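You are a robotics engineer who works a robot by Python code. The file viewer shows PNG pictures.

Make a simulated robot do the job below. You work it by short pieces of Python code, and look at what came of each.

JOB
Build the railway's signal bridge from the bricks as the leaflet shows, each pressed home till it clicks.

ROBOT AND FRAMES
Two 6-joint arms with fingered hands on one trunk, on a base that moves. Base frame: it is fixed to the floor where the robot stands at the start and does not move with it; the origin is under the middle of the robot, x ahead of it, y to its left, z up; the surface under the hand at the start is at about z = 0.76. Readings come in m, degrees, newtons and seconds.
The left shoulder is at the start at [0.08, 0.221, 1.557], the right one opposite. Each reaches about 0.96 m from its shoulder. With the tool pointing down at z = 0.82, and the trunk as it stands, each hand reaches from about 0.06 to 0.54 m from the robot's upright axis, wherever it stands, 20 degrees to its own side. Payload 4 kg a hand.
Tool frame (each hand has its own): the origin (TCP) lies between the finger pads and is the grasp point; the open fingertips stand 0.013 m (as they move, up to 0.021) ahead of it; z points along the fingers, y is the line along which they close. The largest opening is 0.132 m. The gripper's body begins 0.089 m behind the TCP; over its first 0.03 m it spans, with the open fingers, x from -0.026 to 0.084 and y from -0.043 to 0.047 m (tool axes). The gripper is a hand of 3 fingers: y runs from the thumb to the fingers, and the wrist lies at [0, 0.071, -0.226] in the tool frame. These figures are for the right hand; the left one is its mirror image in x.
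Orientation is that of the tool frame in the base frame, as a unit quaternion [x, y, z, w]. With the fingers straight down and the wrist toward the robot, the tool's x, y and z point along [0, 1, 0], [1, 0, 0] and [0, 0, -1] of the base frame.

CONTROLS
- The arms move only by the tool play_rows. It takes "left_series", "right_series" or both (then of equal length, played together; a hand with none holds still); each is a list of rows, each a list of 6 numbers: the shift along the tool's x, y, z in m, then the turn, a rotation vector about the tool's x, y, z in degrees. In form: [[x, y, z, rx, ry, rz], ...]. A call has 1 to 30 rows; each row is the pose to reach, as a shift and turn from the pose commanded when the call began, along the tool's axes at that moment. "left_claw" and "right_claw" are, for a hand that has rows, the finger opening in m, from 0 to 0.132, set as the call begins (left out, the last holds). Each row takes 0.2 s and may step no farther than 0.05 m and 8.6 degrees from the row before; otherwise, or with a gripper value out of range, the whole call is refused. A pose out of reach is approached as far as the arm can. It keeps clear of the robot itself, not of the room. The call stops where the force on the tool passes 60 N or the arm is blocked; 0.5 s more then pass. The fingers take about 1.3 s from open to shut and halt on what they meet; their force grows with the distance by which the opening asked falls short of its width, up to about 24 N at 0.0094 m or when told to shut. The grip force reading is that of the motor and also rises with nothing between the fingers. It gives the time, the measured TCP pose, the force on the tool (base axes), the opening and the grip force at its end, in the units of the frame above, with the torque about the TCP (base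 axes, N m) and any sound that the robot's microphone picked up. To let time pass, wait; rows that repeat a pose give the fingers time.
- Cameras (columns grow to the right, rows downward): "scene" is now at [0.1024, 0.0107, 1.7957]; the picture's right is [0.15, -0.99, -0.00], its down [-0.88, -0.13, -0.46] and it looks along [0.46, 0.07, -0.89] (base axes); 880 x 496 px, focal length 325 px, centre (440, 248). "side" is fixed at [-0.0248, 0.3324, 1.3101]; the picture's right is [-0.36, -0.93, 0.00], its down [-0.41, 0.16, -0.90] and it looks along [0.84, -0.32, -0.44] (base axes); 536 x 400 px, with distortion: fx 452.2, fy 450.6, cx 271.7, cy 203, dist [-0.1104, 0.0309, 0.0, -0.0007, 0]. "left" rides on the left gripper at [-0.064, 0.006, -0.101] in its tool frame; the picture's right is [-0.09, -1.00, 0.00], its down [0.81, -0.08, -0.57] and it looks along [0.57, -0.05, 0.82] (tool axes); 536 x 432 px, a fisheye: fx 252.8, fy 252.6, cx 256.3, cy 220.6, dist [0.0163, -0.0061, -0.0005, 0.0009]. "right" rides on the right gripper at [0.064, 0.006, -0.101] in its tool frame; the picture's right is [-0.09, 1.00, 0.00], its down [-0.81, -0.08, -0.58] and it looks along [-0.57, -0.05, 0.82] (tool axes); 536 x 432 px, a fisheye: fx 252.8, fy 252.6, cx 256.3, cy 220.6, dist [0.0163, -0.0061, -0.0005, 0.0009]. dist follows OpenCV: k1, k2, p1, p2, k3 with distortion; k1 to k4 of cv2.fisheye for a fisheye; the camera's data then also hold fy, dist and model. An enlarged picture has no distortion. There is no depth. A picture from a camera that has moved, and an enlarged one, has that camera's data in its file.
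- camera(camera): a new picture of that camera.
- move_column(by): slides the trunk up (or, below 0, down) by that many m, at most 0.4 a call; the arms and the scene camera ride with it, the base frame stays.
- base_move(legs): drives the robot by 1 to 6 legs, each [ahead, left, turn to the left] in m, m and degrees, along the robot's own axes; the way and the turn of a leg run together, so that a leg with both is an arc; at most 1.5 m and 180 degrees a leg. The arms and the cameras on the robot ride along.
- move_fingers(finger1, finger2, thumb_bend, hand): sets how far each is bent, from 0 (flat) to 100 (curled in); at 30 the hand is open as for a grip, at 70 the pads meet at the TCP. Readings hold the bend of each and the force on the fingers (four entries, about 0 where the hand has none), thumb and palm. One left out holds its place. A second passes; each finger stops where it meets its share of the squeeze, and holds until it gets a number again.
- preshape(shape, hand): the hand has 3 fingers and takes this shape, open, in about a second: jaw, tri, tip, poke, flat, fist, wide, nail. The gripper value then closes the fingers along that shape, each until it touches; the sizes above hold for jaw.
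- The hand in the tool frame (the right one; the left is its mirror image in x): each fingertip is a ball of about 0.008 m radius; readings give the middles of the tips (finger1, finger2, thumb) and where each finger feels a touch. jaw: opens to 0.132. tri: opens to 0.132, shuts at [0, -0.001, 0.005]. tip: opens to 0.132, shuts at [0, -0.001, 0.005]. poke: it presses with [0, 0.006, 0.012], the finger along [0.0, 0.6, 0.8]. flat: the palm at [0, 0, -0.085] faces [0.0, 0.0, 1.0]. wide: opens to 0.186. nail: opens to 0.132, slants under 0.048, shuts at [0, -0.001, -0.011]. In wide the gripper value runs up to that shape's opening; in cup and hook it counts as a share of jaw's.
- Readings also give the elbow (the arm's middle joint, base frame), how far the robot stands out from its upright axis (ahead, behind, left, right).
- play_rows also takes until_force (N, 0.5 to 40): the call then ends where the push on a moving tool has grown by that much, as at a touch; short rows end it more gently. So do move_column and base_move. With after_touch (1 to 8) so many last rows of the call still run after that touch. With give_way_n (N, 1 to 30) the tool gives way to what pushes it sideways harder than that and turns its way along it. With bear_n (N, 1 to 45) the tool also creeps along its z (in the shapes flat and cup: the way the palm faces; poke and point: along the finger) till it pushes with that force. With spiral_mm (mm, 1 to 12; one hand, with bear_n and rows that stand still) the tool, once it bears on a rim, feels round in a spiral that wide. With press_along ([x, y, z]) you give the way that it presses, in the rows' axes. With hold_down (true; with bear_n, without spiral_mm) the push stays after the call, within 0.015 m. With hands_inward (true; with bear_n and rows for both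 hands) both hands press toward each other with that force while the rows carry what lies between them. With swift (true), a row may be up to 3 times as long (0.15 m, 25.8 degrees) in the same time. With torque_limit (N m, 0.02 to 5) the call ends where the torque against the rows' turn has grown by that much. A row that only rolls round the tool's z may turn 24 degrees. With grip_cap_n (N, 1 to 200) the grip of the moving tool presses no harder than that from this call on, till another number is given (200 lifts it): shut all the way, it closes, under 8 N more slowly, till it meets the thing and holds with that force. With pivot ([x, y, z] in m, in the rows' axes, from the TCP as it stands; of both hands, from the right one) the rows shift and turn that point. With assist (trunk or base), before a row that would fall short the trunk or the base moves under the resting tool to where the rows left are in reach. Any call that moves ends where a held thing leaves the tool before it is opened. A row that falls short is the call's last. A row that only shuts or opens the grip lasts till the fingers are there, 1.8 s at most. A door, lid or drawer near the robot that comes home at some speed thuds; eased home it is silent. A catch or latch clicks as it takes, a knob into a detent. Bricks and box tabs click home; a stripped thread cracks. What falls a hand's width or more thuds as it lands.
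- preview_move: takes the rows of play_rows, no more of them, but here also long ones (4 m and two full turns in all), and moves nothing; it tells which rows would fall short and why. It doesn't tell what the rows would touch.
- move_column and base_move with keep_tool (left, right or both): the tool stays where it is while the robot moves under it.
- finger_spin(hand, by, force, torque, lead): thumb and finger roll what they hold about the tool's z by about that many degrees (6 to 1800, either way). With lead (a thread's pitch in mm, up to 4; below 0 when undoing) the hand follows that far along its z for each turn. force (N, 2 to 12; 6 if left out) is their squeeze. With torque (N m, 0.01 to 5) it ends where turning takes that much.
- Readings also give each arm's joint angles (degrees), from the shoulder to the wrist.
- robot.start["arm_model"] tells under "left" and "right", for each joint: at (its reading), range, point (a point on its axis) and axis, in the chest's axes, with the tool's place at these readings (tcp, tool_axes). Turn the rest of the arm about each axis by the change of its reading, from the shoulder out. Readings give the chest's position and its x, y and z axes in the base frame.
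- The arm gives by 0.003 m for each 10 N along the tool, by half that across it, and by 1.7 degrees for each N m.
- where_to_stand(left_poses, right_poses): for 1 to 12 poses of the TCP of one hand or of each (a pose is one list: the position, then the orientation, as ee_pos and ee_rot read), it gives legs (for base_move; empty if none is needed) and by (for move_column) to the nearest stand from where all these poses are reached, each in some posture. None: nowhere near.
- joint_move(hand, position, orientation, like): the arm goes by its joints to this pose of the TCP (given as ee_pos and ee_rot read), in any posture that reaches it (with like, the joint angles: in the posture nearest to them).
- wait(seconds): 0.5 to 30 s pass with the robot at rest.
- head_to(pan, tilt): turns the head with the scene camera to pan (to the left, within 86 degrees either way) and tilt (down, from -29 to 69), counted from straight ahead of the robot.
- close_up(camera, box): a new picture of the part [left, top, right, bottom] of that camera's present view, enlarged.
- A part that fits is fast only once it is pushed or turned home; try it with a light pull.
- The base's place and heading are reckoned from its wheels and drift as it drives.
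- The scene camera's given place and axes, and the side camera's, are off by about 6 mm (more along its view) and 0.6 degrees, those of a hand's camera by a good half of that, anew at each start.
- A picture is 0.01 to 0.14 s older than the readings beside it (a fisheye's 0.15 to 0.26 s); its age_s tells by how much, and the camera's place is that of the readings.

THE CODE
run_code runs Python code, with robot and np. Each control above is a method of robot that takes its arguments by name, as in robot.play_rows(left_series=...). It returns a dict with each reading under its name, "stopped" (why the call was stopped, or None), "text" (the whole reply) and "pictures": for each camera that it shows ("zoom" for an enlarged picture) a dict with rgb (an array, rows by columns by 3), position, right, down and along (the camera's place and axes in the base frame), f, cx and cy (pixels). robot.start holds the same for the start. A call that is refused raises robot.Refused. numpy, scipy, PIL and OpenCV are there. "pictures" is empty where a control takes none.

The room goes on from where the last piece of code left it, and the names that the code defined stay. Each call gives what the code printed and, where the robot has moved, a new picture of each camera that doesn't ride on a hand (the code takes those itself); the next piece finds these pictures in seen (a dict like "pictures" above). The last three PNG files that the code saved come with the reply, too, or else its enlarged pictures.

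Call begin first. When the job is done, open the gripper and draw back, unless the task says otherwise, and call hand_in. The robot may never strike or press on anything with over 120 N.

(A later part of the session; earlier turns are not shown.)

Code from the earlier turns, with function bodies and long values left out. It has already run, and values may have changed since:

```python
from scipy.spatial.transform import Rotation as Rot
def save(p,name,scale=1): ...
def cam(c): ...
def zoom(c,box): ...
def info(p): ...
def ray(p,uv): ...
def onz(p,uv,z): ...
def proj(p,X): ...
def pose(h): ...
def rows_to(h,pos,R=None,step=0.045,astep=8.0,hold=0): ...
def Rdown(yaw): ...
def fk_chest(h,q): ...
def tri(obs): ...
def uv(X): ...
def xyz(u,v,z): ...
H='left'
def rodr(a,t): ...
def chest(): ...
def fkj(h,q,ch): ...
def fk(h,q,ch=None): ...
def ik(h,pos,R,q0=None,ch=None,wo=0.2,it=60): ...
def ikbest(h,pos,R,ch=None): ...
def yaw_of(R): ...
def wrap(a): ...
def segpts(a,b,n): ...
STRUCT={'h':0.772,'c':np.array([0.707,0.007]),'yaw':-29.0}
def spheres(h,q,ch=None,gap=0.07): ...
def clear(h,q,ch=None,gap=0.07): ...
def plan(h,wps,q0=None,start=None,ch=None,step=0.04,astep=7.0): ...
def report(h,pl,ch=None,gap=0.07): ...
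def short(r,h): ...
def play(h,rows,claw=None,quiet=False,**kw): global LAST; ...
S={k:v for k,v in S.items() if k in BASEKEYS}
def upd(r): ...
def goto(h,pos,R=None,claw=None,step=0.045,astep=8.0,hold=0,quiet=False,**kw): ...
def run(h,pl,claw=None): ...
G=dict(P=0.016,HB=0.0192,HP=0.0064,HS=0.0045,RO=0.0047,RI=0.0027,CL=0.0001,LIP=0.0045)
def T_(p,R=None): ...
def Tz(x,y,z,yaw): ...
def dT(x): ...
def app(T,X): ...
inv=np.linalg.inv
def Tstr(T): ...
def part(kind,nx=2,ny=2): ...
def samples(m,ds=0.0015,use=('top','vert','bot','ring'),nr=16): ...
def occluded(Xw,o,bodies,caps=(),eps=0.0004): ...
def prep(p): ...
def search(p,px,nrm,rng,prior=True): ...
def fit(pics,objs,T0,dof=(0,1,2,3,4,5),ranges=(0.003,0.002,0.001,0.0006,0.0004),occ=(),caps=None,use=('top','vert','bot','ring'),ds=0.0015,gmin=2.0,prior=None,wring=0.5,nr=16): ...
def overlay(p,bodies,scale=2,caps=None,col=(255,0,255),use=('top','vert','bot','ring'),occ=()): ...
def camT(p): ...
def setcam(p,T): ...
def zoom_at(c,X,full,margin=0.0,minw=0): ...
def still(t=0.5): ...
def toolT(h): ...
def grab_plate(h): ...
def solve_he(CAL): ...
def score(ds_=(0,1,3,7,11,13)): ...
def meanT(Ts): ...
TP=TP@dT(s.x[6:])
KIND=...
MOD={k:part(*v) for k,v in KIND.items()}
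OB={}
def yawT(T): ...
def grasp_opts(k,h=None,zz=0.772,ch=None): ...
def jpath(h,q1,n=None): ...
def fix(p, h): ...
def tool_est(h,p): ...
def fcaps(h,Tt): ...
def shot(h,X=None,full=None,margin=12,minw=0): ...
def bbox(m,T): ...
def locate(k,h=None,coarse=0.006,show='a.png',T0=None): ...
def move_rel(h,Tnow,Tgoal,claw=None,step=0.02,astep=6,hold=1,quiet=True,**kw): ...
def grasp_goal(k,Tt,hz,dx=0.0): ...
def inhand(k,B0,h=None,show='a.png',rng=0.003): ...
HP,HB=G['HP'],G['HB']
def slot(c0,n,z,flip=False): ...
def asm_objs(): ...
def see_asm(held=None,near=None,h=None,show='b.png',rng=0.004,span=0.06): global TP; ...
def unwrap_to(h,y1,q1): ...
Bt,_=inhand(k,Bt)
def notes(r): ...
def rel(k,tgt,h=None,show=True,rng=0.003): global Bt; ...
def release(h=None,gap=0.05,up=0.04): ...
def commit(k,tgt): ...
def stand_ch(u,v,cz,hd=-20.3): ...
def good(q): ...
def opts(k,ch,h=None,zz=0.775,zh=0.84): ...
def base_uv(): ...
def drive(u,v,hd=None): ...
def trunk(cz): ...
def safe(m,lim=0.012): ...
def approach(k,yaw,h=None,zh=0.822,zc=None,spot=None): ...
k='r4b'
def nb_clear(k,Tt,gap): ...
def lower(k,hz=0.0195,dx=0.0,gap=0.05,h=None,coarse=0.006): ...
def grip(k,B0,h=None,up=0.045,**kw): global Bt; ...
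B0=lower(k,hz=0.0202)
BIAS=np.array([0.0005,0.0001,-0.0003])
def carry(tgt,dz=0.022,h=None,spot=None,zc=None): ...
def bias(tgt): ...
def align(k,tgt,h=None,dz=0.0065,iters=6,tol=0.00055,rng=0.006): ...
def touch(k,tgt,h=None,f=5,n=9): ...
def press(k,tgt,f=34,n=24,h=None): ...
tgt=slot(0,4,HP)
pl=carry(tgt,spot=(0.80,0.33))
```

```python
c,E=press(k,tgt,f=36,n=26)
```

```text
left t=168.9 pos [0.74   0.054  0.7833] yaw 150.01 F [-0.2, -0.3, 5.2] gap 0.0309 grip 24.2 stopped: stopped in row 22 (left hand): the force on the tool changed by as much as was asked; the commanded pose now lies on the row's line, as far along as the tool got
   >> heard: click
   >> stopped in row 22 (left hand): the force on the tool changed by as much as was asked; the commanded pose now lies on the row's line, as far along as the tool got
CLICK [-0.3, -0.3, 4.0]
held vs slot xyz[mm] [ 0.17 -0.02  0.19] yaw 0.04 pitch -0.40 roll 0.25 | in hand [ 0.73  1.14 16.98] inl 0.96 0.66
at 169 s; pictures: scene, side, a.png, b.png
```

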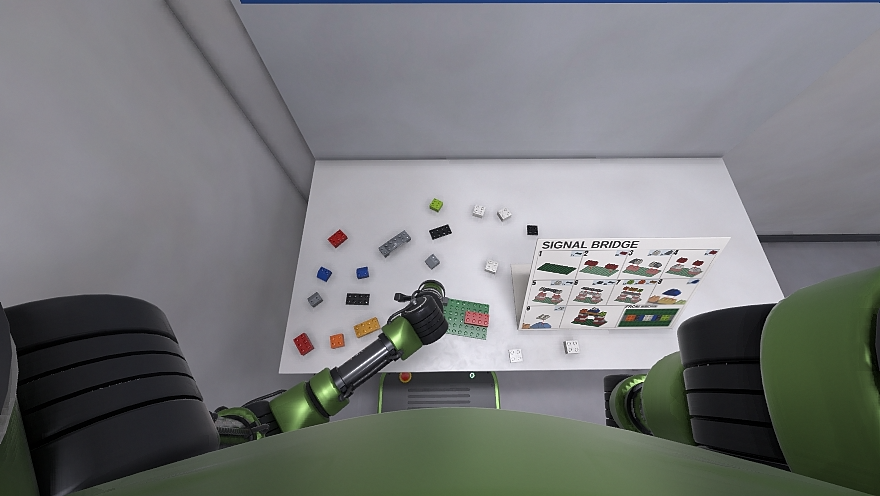

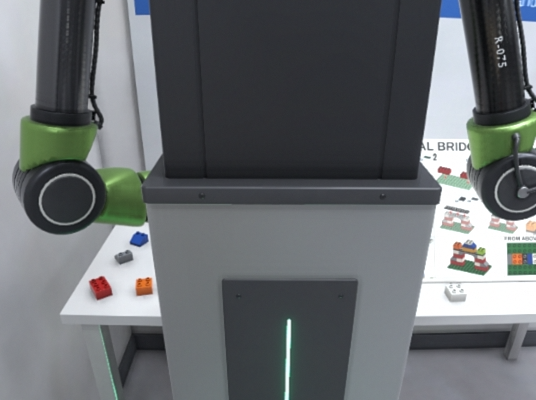

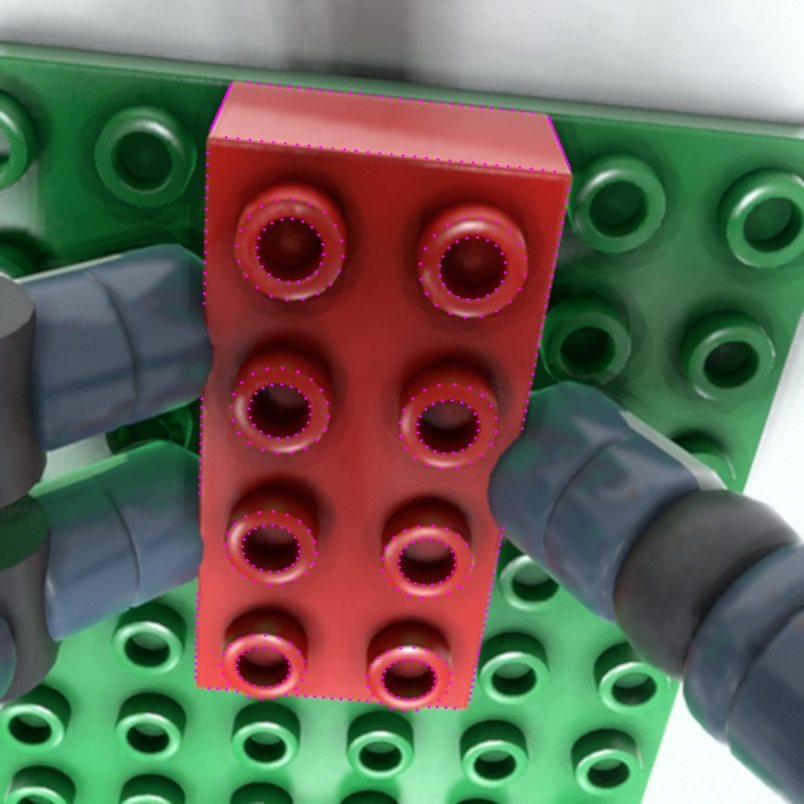

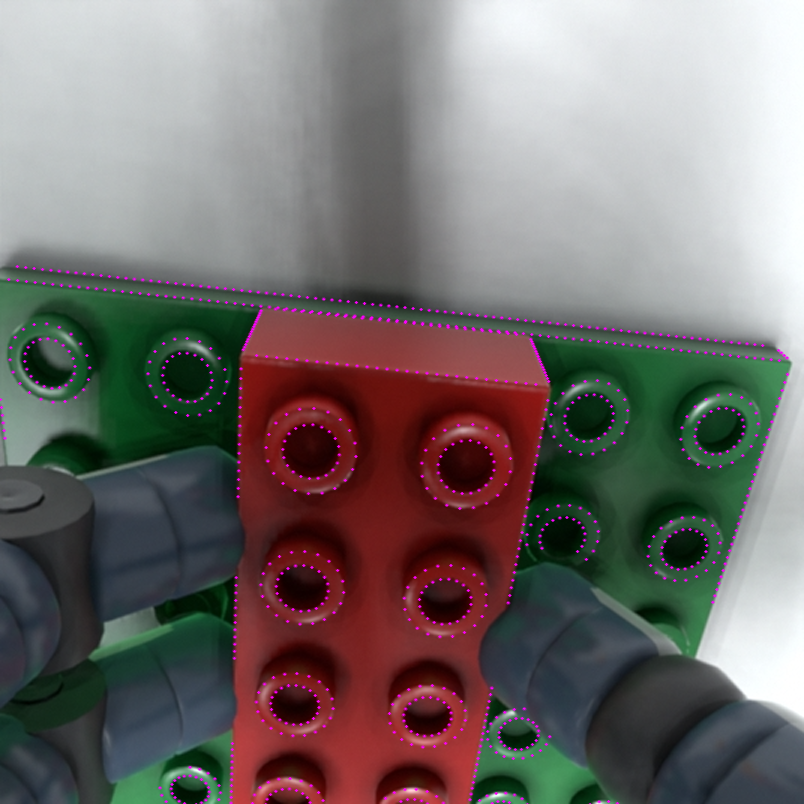

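```python
BIAS=np.array([0.0003,0.0,0.0])
release(up=0.06); commit(k,tgt); see_asm(None,None,show='a.png')
goto(H,pose(H)[0]+[0,0,0.02],quiet=True)
for sh in('tri','tip','nail','jaw'):
    r=upd(robot.preshape(shape=sh,hand=H)); notes(r); print(sh,r['left_fingertips'],r['left_finger_gap'])
    for g in(0.044,0.032):
        r=play(H,[[0]*6]*3,claw=g,quiet=True); print('   ',g,r['left_fingertips'],r['left_finger_gap'])
    if sh=='nail': save(cam(H),'b.png',1.5)
    if sh=='tip': save(cam(H),'c.png',1.5)
```

```text
asm xyz[mm] [709.44  -0.19 761.97] yaw -121.02 pitch 0.05 roll -0.10 inl 0.75 rms 0.12 n 2160
tri [[-0.012, 0.0732, 0.0053], [0.0119, 0.0733, 0.0056], [-0.0001, -0.0738, 0.0046]] 0.1316
    0.044 [[-0.0115, 0.03, 0.0055], [0.0121, 0.0294, 0.0055], [-0.0006, -0.0307, 0.0033]] 0.044
    0.032 [[-0.0121, 0.0245, 0.0049], [0.0121, 0.0237, 0.0047], [0.0, -0.0254, 0.0041]] 0.0324
tip [[-0.0115, 0.0723, 0.0056], [0.0121, 0.0719, 0.0065], [0.0001, -0.0733, 0.004]] 0.1299
    0.044 [[-0.0119, 0.0295, 0.0044], [0.0121, 0.0292, 0.0051], [0.0002, -0.0303, 0.0043]] 0.0435
    0.032 [[-0.0122, 0.0232, 0.0066], [0.0122, 0.0231, 0.0063], [0.0, -0.0246, 0.0038]] 0.0296
nail [[-0.0123, 0.0723, 0.0058], [0.0116, 0.0727, 0.0065], [-0.0001, -0.0743, 0.0045]] 0.1319
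    0.044 [[-0.0113, 0.0305, -0.0116], [0.0119, 0.0299, -0.0105], [-0.0001, -0.0303, -0.0125]] 0.0442
    0.032 [[-0.012, 0.0238, -0.0093], [0.0122, 0.0239, -0.01], [0.0001, -0.0248, -0.0121]] 0.0309
jaw [[-0.0125, 0.0712, 0.006], [0.0118, 0.0712, 0.0058], [-0.0001, -0.0741, 0.0044]] 0.1305
    0.044 [[-0.0113, 0.03, 0.0048], [0.0117, 0.0305, 0.0047], [0.001, -0.0307, 0.0044]] 0.0433
    0.032 [[-0.0124, 0.0236, 0.0052], [0.0117, 0.0239, 0.0052], [0.0, -0.0244, 0.0047]] 0.0328
at 192 s; pictures: scene, side, a.png, c.png, b.png
```

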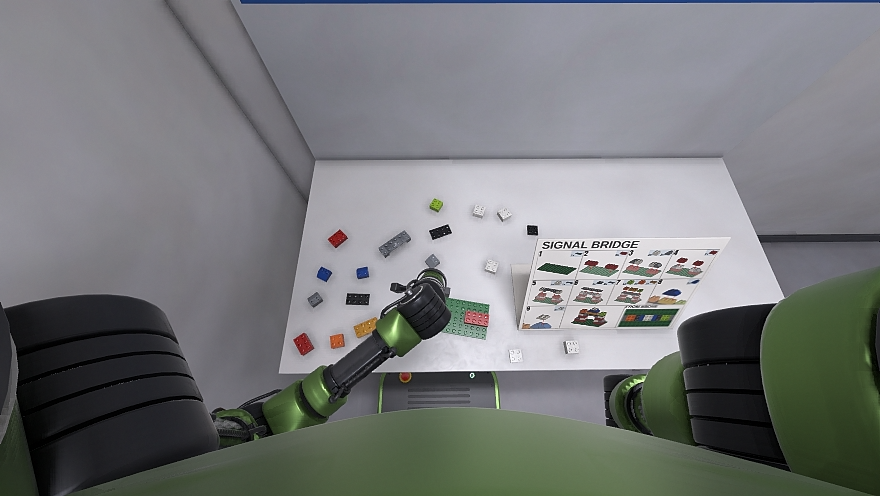

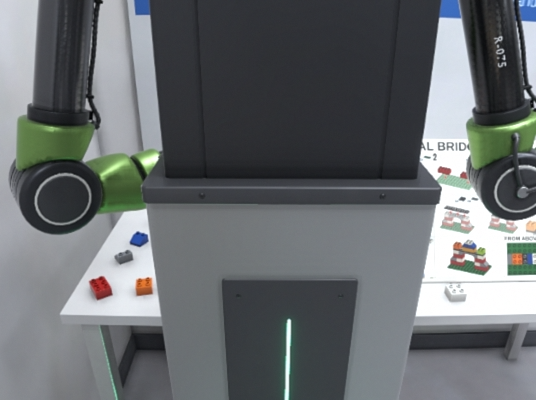

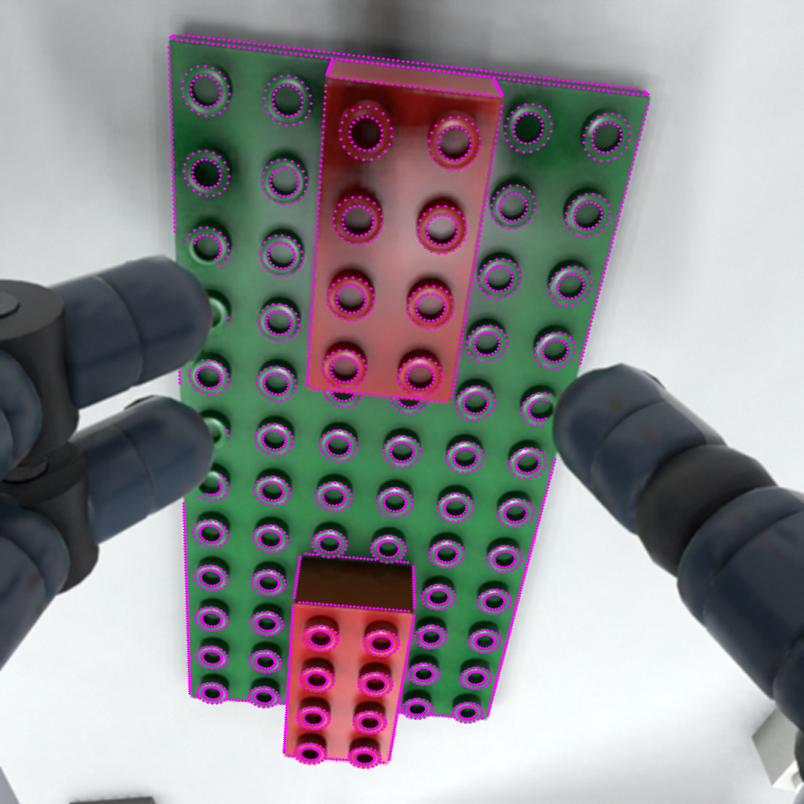

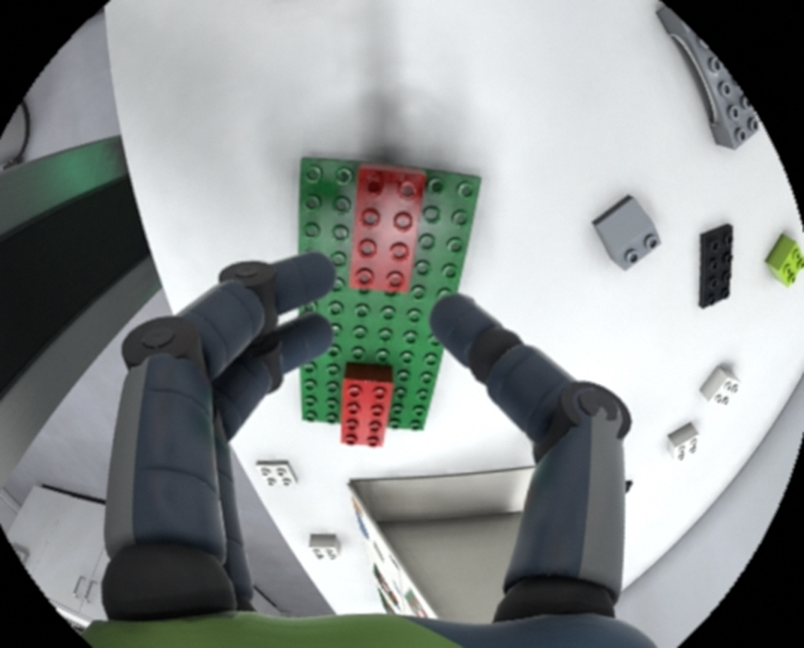

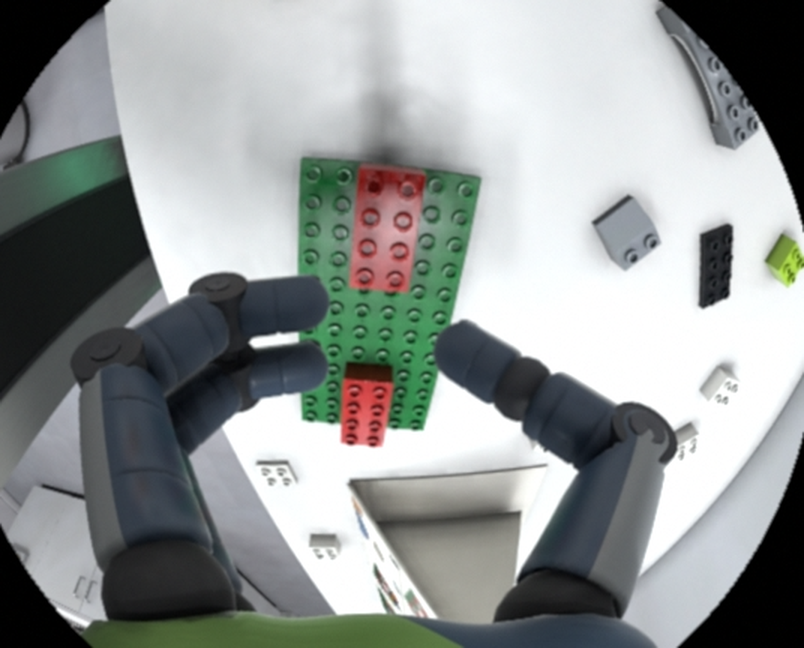

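```python
u0,v0=base_uv()
for (u,v,cz) in [(u0,v0,1.437),(u0,v0,1.50),(u0,v0,1.56),(0.30,0.29,1.5),(0.30,0.33,1.56),(0.33,0.36,1.5)]:
    ch=stand_ch(u,v,cz); print('stand %.2f %.2f %.3f'%(u,v,cz))
    for kk in ('gsa','gsb','bsa','bsb','r3b','r3a','orange','yellow','k4a','w3'):
        o=opts(kk,ch)
        if o: print('   ',kk,['y%.0f%s j6 %.0f p%.0f e%.0f m%.3f'%(y,('' if KIND[kk][0]!='slope' else ('R' if abs(wrap(y+90-yawT(OB[kk])))<90 else 'L')),q[6],q[5],q[3],m) for y,q,m in o])
```

```text
stand 0.37 0.29 1.437
    gsa ['y109L j6 86 p-88 e99 m0.090']
    gsb ['y-162L j6 -98 p-77 e82 m0.131']
    bsa ['y-136L j6 -117 p-64 e96 m0.163']
    bsb ['y83L j6 88 p-87 e93 m0.202']
    r3a ['y-155 j6 -130 p-56 e81 m0.174']
    w3 ['y49 j6 98 p-71 e61 m0.021']
stand 0.37 0.29 1.500
    gsa ['y109L j6 79 p-80 e86 m0.090', 'y-71R j6 -62 p-94 e82 m0.149']
    gsb ['y-162L j6 -90 p-68 e67 m0.131', 'y18R j6 53 p-93 e52 m0.188']
    bsa ['y-136L j6 -109 p-56 e83 m0.163']
    bsb ['y83L j6 80 p-79 e79 m0.202', 'y-97R j6 -63 p-92 e74 m0.267']
    r3b ['y106 j6 58 p-94 e93 m0.079']
    r3a ['y-155 j6 -122 p-46 e66 m0.174']
    w3 ['y49 j6 86 p-60 e40 m0.021']
stand 0.37 0.29 1.560
    gsa ['y109L j6 71 p-72 e70 m0.090', 'y-71R j6 -55 p-85 e66 m0.149']
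    gsb ['y-162L j6 -80 p-58 e47 m0.131']
    bsa ['y-136L j6 -100 p-47 e67 m0.163', 'y44R j6 32 p-92 e43 m0.094']
    bsb ['y83L j6 72 p-70 e62 m0.202', 'y-97R j6 -56 p-82 e56 m0.267']
    r3b ['y-74 j6 -64 p-75 e81 m0.140', 'y106 j6 52 p-86 e79 m0.079']
    r3a ['y-155 j6 -109 p-35 e45 m0.174']
stand 0.30 0.29 1.500
    gsa ['y109L j6 85 p-74 e77 m0.090', 'y-71R j6 -58 p-95 e69 m0.149']
    gsb ['y-162L j6 -91 p-62 e50 m0.131']
    bsa ['y-136L j6 -106 p-57 e70 m0.163']
    bsb ['y83L j6 81 p-76 e65 m0.202', 'y-97R j6 -62 p-89 e58 m0.264']
    r3b ['y-74 j6 -67 p-89 e88 m0.140', 'y106 j6 70 p-86 e89 m0.079']
    r3a ['y-155 j6 -115 p-42 e45 m0.174']
    orange ['y83 j6 66 p-89 e92 m0.153', 'y-97 j6 -67 p-88 e92 m0.226']
stand 0.30 0.33 1.560
    gsa ['y109L j6 81 p-62 e64 m0.090', 'y-71R j6 -47 p-87 e52 m0.149']
    bsa ['y-136L j6 -90 p-51 e52 m0.163']
    bsb ['y83L j6 75 p-62 e46 m0.202', 'y-97R j6 -47 p-76 e26 m0.224']
    r3b ['y-74 j6 -54 p-85 e75 m0.140', 'y106 j6 67 p-74 e78 m0.079']
    orange ['y83 j6 65 p-75 e79 m0.153', 'y-97 j6 -54 p-85 e77 m0.213']
    yellow ['y-177 j6 -102 p-44 e80 m0.190']
stand 0.33 0.36 1.500
    gsa ['y109L j6 92 p-69 e86 m0.090']
    gsb ['y-162L j6 -82 p-66 e44 m0.131']
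    bsa ['y-136L j6 -98 p-64 e76 m0.163']
    bsb ['y83L j6 90 p-70 e73 m0.193', 'y-97R j6 -55 p-95 e61 m0.194']
    r3b ['y-74 j6 -54 p-96 e93 m0.140']
    r3a ['y-155 j6 -110 p-50 e55 m0.174']
    orange ['y-97 j6 -52 p-98 e94 m0.157']
at 192 s; pictures: none, as the robot has not moved
```

```python
trunk(1.50)
k='gsb'; pl=approach(k,-162); run(H,pl,claw=0.05); still()
T,z,inf=locate(k,coarse=0.008)
full=shot(H); 
# oblique look for the side face
goto(H,pose(H)[0]+pose(H)[1].apply([0,-0.06,0.0]),claw=0.12,quiet=True); still()
T,z,inf=locate(k,coarse=0.003,show='b.png')
```

```text
chest [0.456, 0.1331, 1.4997] None
plan n=9 tilt 0 dqmax 8 end err 0.0000 q [-37, 4, 0, 79, -40, -75, -96] {'leaf': (0.134, 'fore'), 'wall': (0.184, 'upper'), 'back': (0.311, 'wrist'), 'struct': (0.089, 'finger'), 'table': (0.047, 'finger')}
dyaw 48 safe True
left t=196.6 pos [0.8846 0.0006 0.8219] yaw -162.34 F [-0.2, -0.2, 0.4] gap 0.0501 grip 0.1 stopped: None
locate gsb xyz[mm] [876.99  -4.3  760.7 ] yaw 107.06 pitch 0.00 roll 0.00 inl 0.85 rms 0.079 | in tool xyz[mm] [ 2.3   7.03 61.83] yaw -179.44 pitch -0.22 roll 179.73
locate gsb xyz[mm] [875.33  -4.5  760.14] yaw 107.37 pitch 0.00 roll 0.00 inl 0.88 rms 0.109 | in tool xyz[mm] [ 0.47 65.97 61.6 ] yaw -179.25 pitch -0.05 roll 179.70
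at 199 s; pictures: scene, side, a.png, b.png
```

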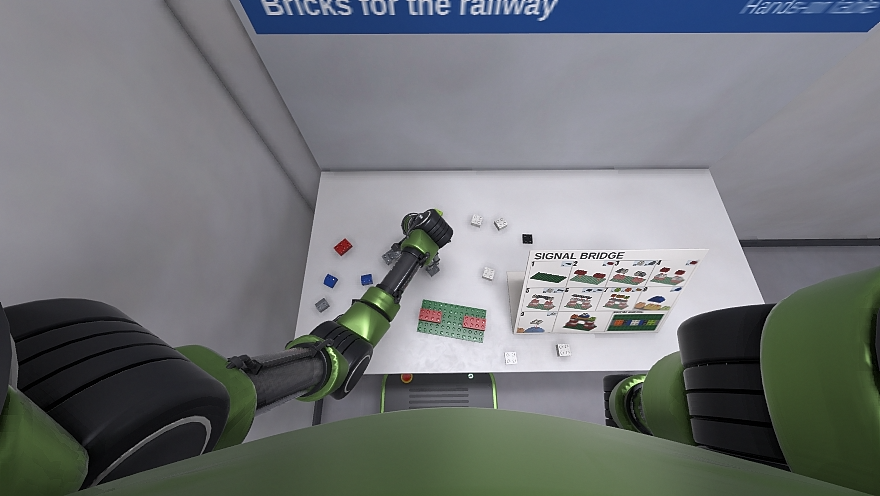

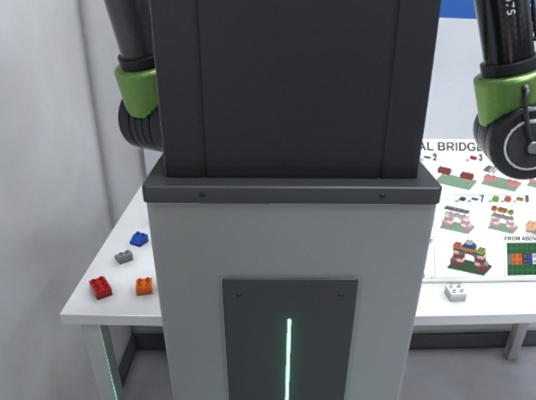

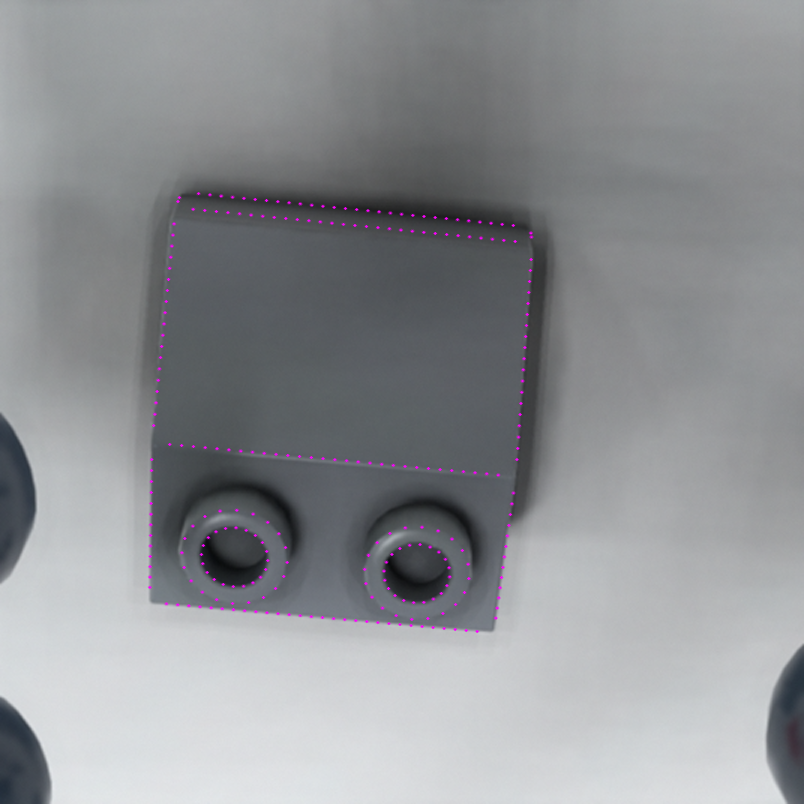

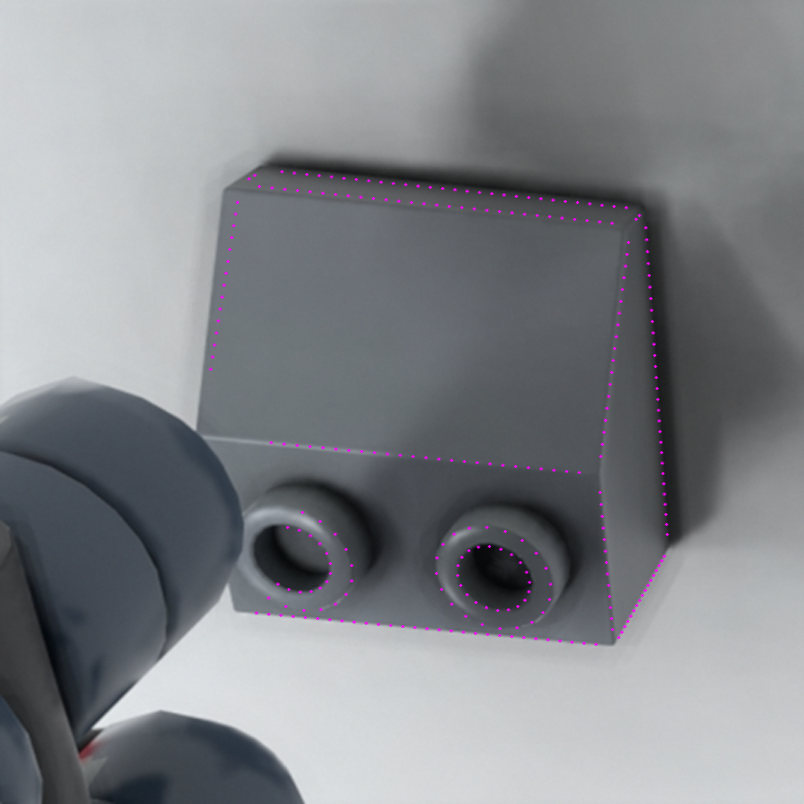

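```python
for lip in(0.0055,0.006,0.0064,0.007,0.0075):
    G['LIP']=lip; m=part('slope',2); T2,inf=fit(z,m,OB[k],dof=(0,1,2,5),ranges=(0.001,0.0006,0.0004,0.0004),use=('top','vert','ring')); print(lip,inf['inl'],inf['rms'],Tstr(T2))
G['LIP']=0.0064
for kk in('gsa','gsb','bsa','bsb'): MOD[kk]=part('slope',2)
goto(H,pose(H)[0]+pose(H)[1].apply([0,0.065,0.0]),claw=0.05,quiet=True); still()
B0=lower(k,hz=0.0150,dx=-0.0018,coarse=0.003)
```

```text
0.0055 0.82 0.094 xyz[mm] [875.53  -3.64 761.47] yaw 107.38 pitch 0.00 roll 0.00
0.006 0.87 0.103 xyz[mm] [875.27  -4.82 759.66] yaw 107.44 pitch 0.00 roll 0.00
0.0064 0.87 0.131 xyz[mm] [875.48  -3.82 761.24] yaw 107.49 pitch 0.00 roll 0.00
0.007 0.91 0.1 xyz[mm] [875.49  -3.8  761.27] yaw 107.42 pitch 0.00 roll 0.00
0.0075 0.93 0.093 xyz[mm] [875.58  -3.63 761.45] yaw 107.27 pitch 0.00 roll 0.00
locate gsb xyz[mm] [877.    -2.93 760.75] yaw 107.11 pitch 0.00 roll 0.00 inl 0.9 rms 0.075 | in tool xyz[mm] [ 0.91 -2.77 62.48] yaw -179.05 pitch -0.12 roll 179.79
neighbour (0.0382, 'k4b')
locate gsb xyz[mm] [877.52  -4.04 760.74] yaw 107.26 pitch 0.00 roll 0.00 inl 0.92 rms 0.081 | in tool xyz[mm] [-1.21  1.12 35.64] yaw 179.78 pitch 0.15 roll -179.87
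locate gsb xyz[mm] [876.73  -3.63 761.28] yaw 107.44 pitch 0.00 roll 0.00 inl 0.98 rms 0.088 | in tool xyz[mm] [-2.48  0.87 15.02] yaw 179.55 pitch -0.23 roll 179.57
locate gsb xyz[mm] [877.87  -3.85 761.56] yaw 107.23 pitch 0.00 roll 0.00 inl 0.94 rms 0.095 | in tool xyz[mm] [-0.76 -0.66 14.13] yaw -179.73 pitch 0.07 roll -179.89
locate gsb xyz[mm] [877.18  -4.47 761.33] yaw 107.29 pitch 0.00 roll 0.00 inl 0.99 rms 0.095 | in tool xyz[mm] [-2.1   0.28 14.95] yaw -179.74 pitch 0.06 roll -179.80
at 206 s; pictures: scene, side, a.png, b.png
```

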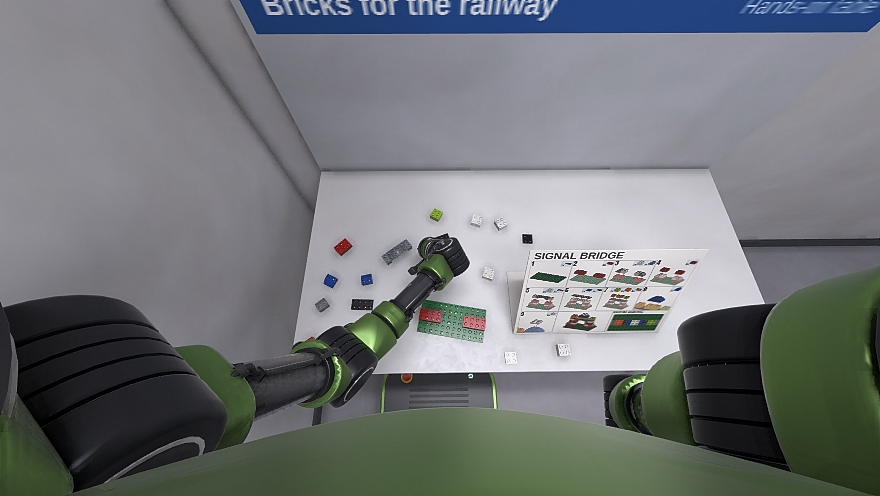

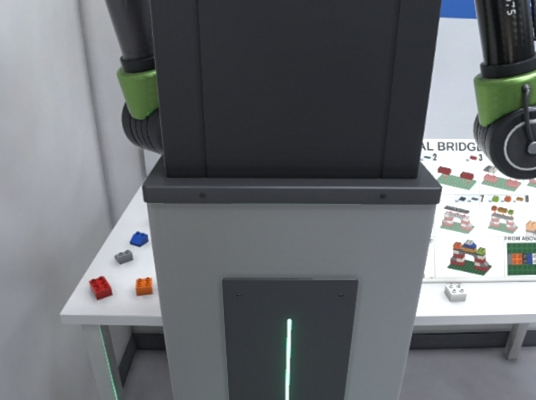

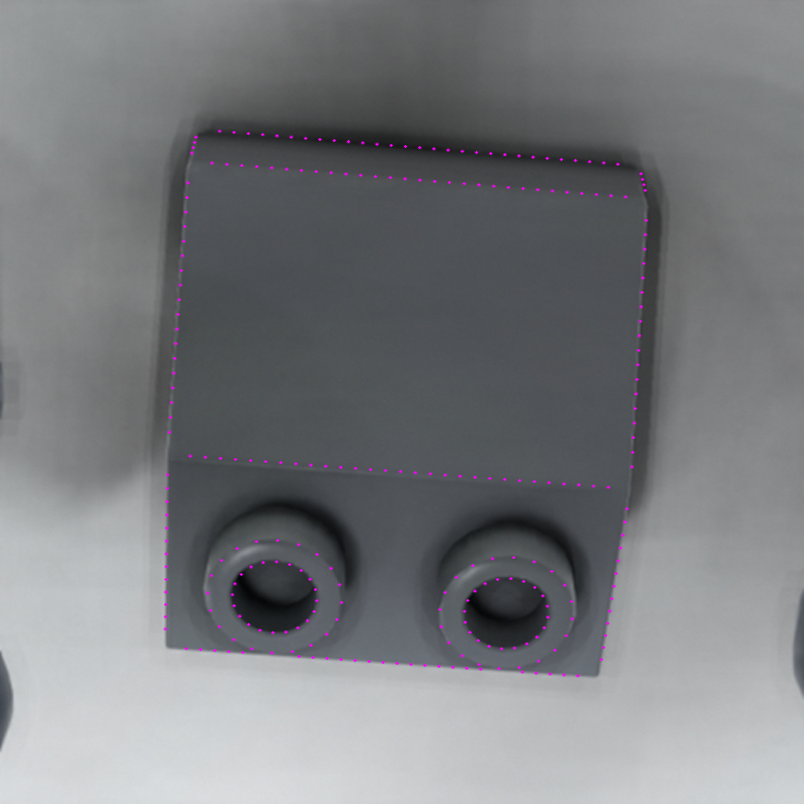

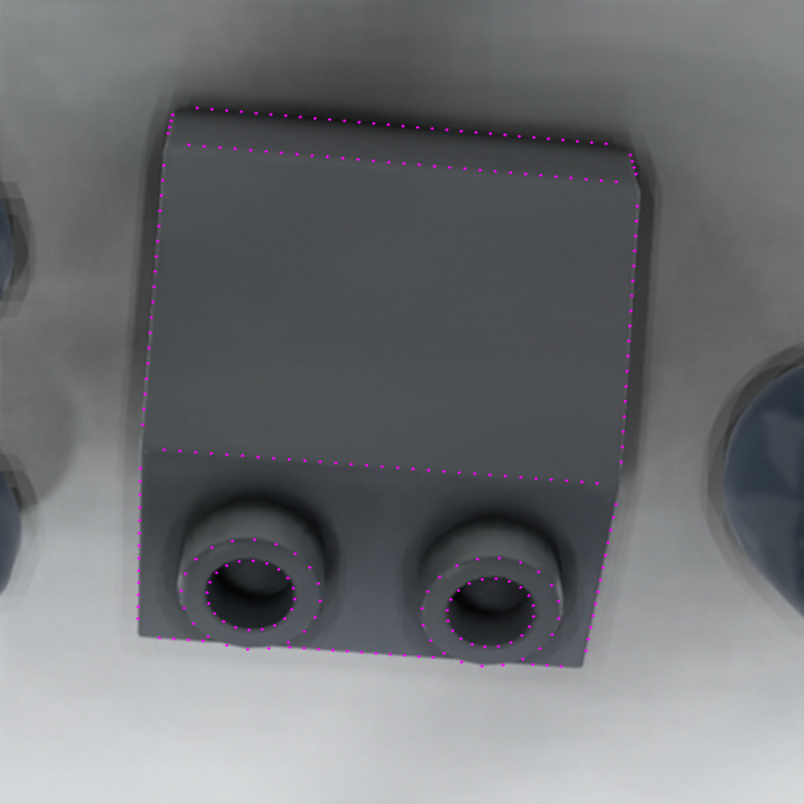

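```python
grip(k,B0); print(LAST['left_touch'],LAST['left_finger forces'])
```

```text
left t=207.8 pos [ 0.8775 -0.0068  0.7754] yaw -162.43 F [0.6, -1.1, -0.3] gap 0.0286 grip 24.0 stopped: None
left t=208.9 pos [ 0.8749 -0.0054  0.8211] yaw -162.43 F [-0.4, 0.0, -0.3] gap 0.0286 grip 23.7 stopped: None
in hand xyz[mm] [-1.69  0.9  14.11] yaw -179.64 pitch -0.04 roll 178.13 inl 0.95 rms 0.1 sd [0.15 0.18 0.19 0.69 0.47 0.47]
[[-0.0119, 0.0175, 0.0057], [0.0122, 0.0165, 0.0052], [0.0001, -0.0147, 0.0027]] [10.9, 10.8, 0.1, 0.0, 21.9, 0.0]
at 209 s; pictures: scene, side, c.png
```

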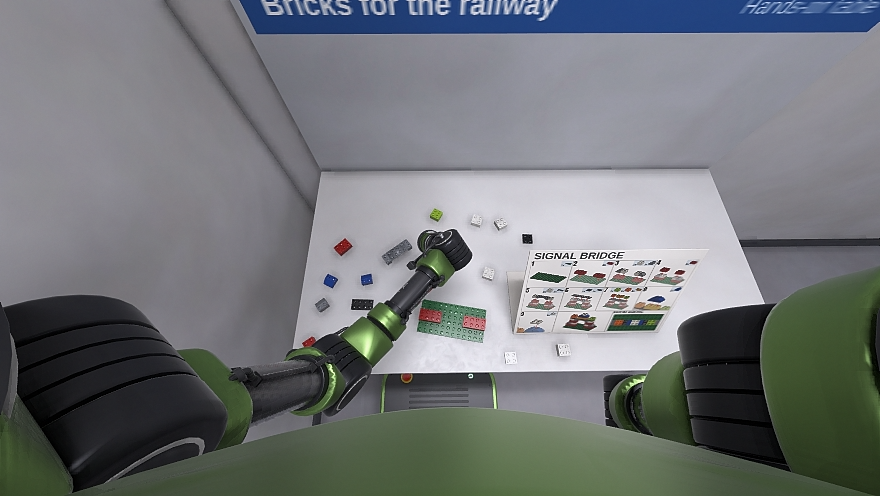

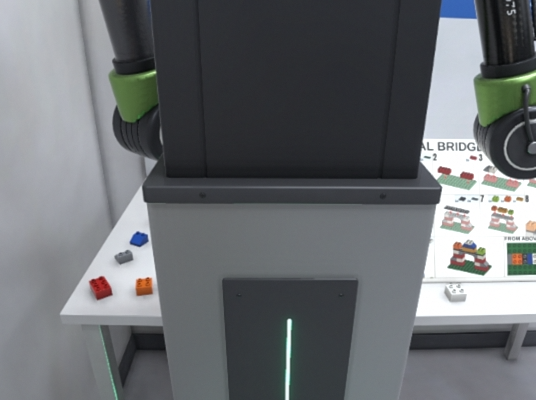

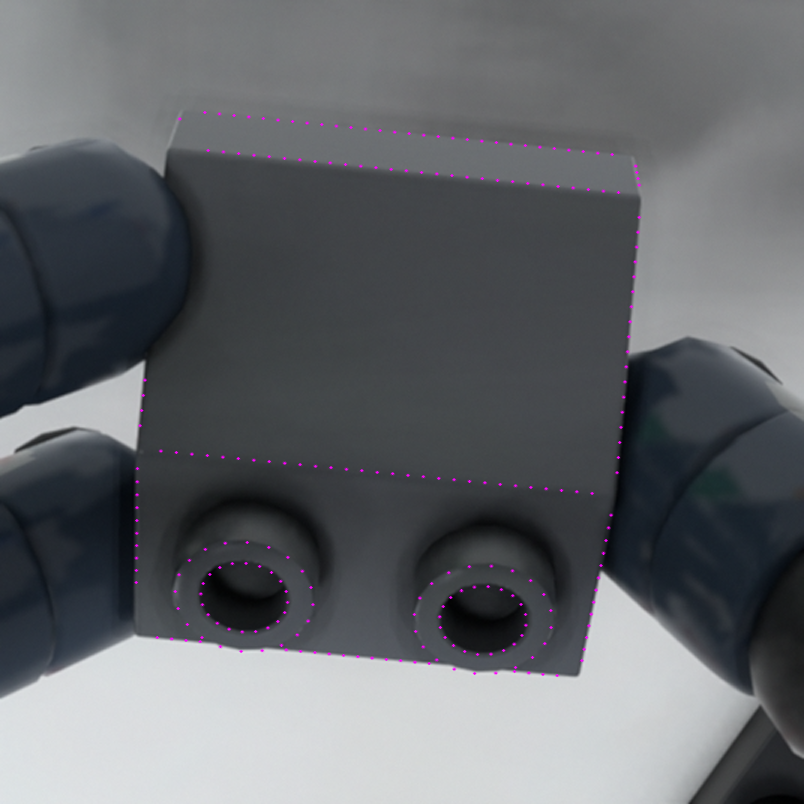

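```python
def align(k,tgt,h=None,dz=0.0065,iters=7,tol=0.00055,rng=0.006,side=0,hn=0.024):
    """side: +1/-1 = way (plate x) away from a neighbour of the same layer; hn: its height with studs"""
    h=h or H
    for i in range(iters+1):
        Tt,E,q=rel(k,tgt,h,rng=rng); rng=0.003
        if q<0.5: raise RuntimeError('poor fit')
        off=side*0.0002; W=TP@T_([off,0,0])@bias(tgt)
        E=inv(W)@Tt@Bt; ang=np.degrees(Rot.from_matrix(E[:3,:3]).as_rotvec()); lat=np.hypot(E[0,3],E[1,3])
        if i==iters or (lat<tol and E[2,3]<dz+0.0015 and np.abs(ang[:2]).max()<1.0 and abs(ang[2])<0.6): break
        d=dz if (E[2,3]<0.014) else dz+0.003
        if side and E[2,3]>hn-0.006 and E[2,3]>0.012:
            W=TP@T_([side*0.0022,0,0])@bias(tgt); E2=inv(W)@Tt@Bt
            if np.hypot(E2[0,3],E2[1,3])>0.0016 and E[2,3]>hn+0.002: d=hn+0.003
        goal=W@T_([0,0,d])@inv(Bt)
        if np.abs(ang[:2]).max()<0.6 and abs(ang[2])<0.4:
            g2=Tt.copy(); g2[:3,3]+=(W@T_([0,0,d]))[:3,3]-(Tt@Bt)[:3,3]; goal=g2
        r=move_rel(h,Tt,goal,until_force=4); still()
        if r['stopped']: rel(k,tgt,h); print('touched early'); break
    return E
L1=HP+HB
tgt=slot(0,2,L1,flip=True)
pl=carry(tgt); run(H,pl); still()
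E=align(k,tgt); E=touch(k,tgt)
```

```text
plan n=8 tilt 0 dqmax 5 end err 0.0000 q [-48, -23, 0, 110, -28, -57, -133] {'leaf': (0.137, 'fore'), 'wall': (0.184, 'upper'), 'back': (0.316, 'wrist'), 'struct': (0.054, 'finger'), 'table': (0.085, 'finger')}
dyaw -48 safe True
left t=211.8 pos [0.7519 0.0629 0.8245] yaw 148.82 F [0.2, 0.5, 0.3] gap 0.0286 grip 23.6 stopped: None
held vs slot xyz[mm] [-0.43 -2.68 24.53] yaw -0.35 pitch -0.13 roll -0.24 | in hand [-1.87  0.97 13.81] inl 0.91 0.67
held vs slot xyz[mm] [ 0.47 -0.37 10.17] yaw -0.33 pitch -0.12 roll 0.10 | in hand [-1.84  0.88 13.89] inl 0.95 0.65
held vs slot xyz[mm] [ 0.66 -3.38  5.29] yaw -0.35 pitch -0.18 roll -0.33 | in hand [-1.88  0.83 13.79] inl 0.95 0.34
Traceback (most recent call last):
  File "code47", line 24, in <module>
    E=align(k,tgt); E=touch(k,tgt)
  File "code47", line 7, in align
    if q<0.5: raise RuntimeError('poor fit')
              ^^^^^^^^^^^^^^^^^^^^^^^^^^^^^^
RuntimeError: poor fit
at 215 s; pictures: scene, side, a.png, b.png
```

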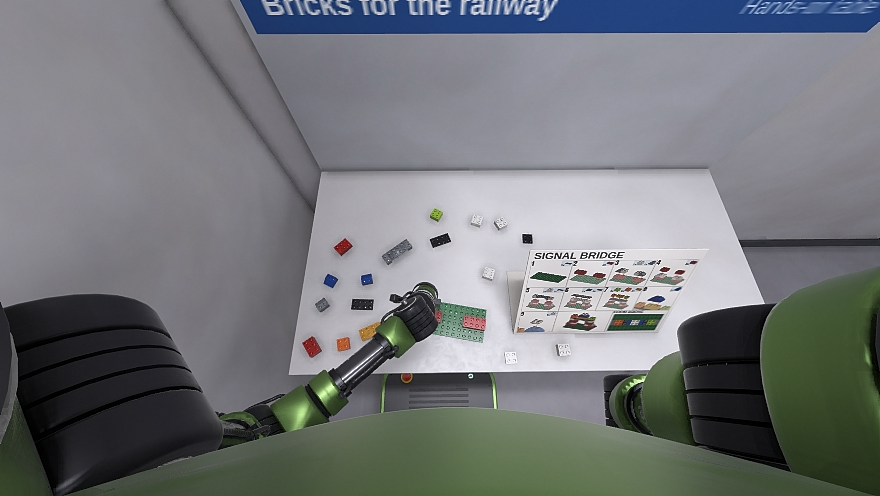

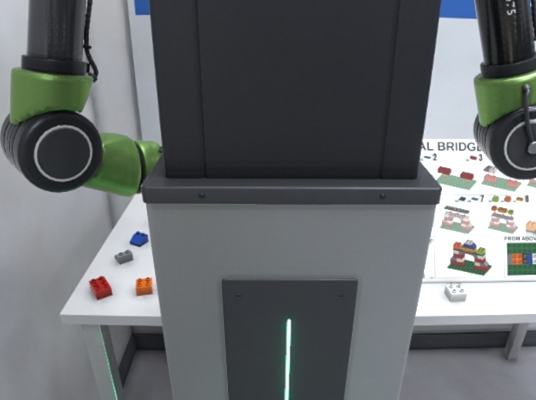

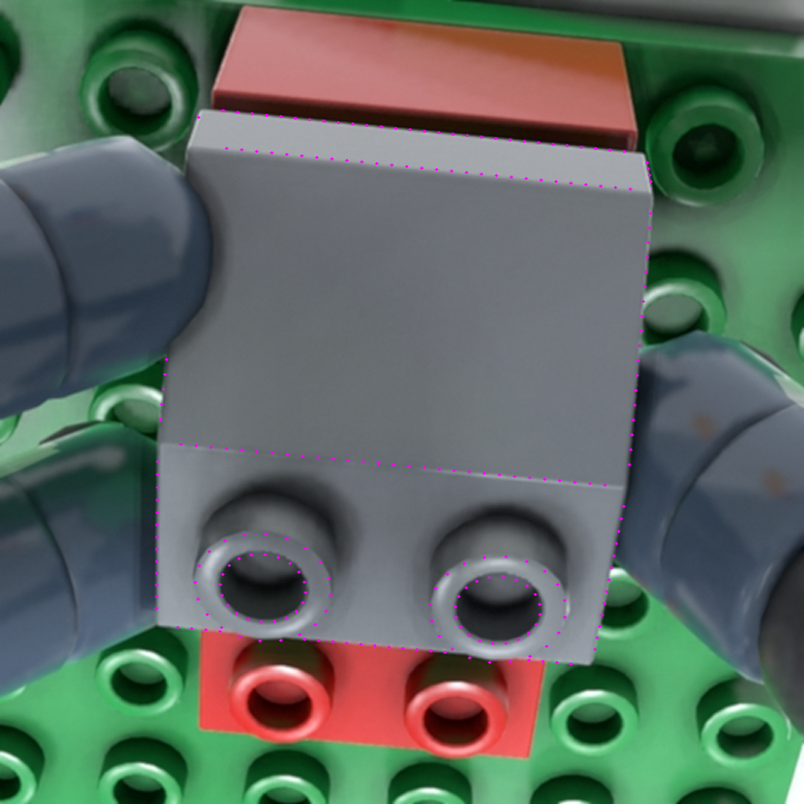

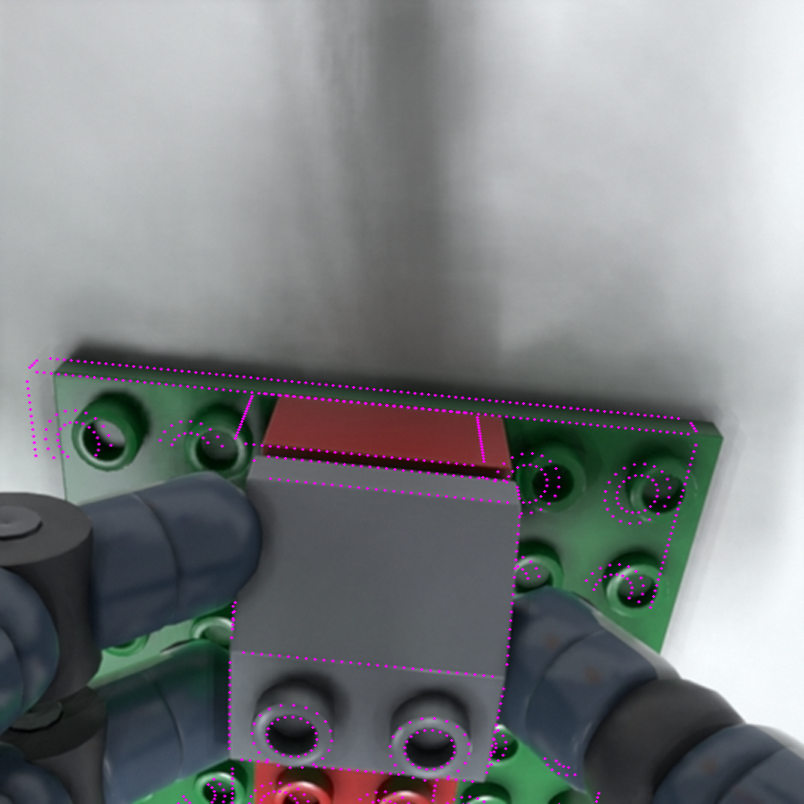

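```python
def see_asm(held=None,near=None,h=None,show='b.png',rng=0.004,span=0.06):
    global TP
    h=h or H; full=shot(h); objs=asm_objs()
    allV=np.concatenate([app(T,m['V']) for m,T in objs])
    pics=[shot(h,app(TP,allV),full,8)]
    if near is not None:
        X=np.array([(near[0]+a,b,c) for a in(-span,span*0.5) for b in(-0.04,0.04) for c in(near[2]+0.01,max(0,near[2]-0.04))])
        pics.append(shot(h,app(TP,X),full,0))
    occ=[(held[0],full['tool']@held[1])] if held else []
    T0=Tz(TP[0,3],TP[1,3],0.7615,yawT(TP))@dT(np.array([0,0,0,-0.0017,0.001,0]))
    best=None
    starts=[(0,0,0.002),(0,0,rng),(0,.003,.002),(0,-.003,.002),(.003,0,.002),(-.003,0,.002),(0,.006,.003),(0,-.006,.003),(.006,0,.003),(-.006,0,.003),(0,0,0.01)]
    for i,(dx,dy,rg) in enumerate(starts):
        T,inf=fit(pics,objs,T0@T_([dx,dy,0]),dof=(0,1,2,5),use=('top','vert'),ranges=(rg,rg*0.7,0.0012,0.001),occ=occ,ds=0.003,prior=[1,1,0.0005,1,1,1])
        T,inf=fit(pics,objs,T,ranges=(0.001,0.0007,0.0005,0.0004,0.0004),occ=occ,use=('top','vert','ring'),ds=0.0015,nr=12,prior=[1,1,1,0.0003,0.0003,1])
        if best is None or inf['inl']>best[1]['inl']: best=(T,inf)
        if best[1]['inl']>0.6 and i>=1: break
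    T,inf=best
    if inf['inl']>0.48: TP=T
    print('asm',Tstr(T),'inl',inf['inl'],'rms',inf['rms'],'n',inf['n'])
    if show: save(overlay(pics[-1],[(m,T@Tl) for m,Tl in objs]+occ,1.5),show)
    return full['tool'],inf
print(Tstr(TP))
see_asm((MOD[k],Bt),tgt[:3,3])
Tt,E,q=rel(k,tgt)
```

```text
xyz[mm] [707.03   0.3  761.15] yaw -120.89 pitch 0.05 roll -0.10
asm xyz[mm] [710.07  -1.66 760.62] yaw -120.94 pitch 0.06 roll -0.09 inl 0.62 rms 0.132 n 2037
held vs slot xyz[mm] [0.77 0.34 5.73] yaw -0.32 pitch -0.17 roll -0.22 | in hand [-1.84  0.85 13.87] inl 0.93 0.62
at 215 s; pictures: a.png, b.png
```

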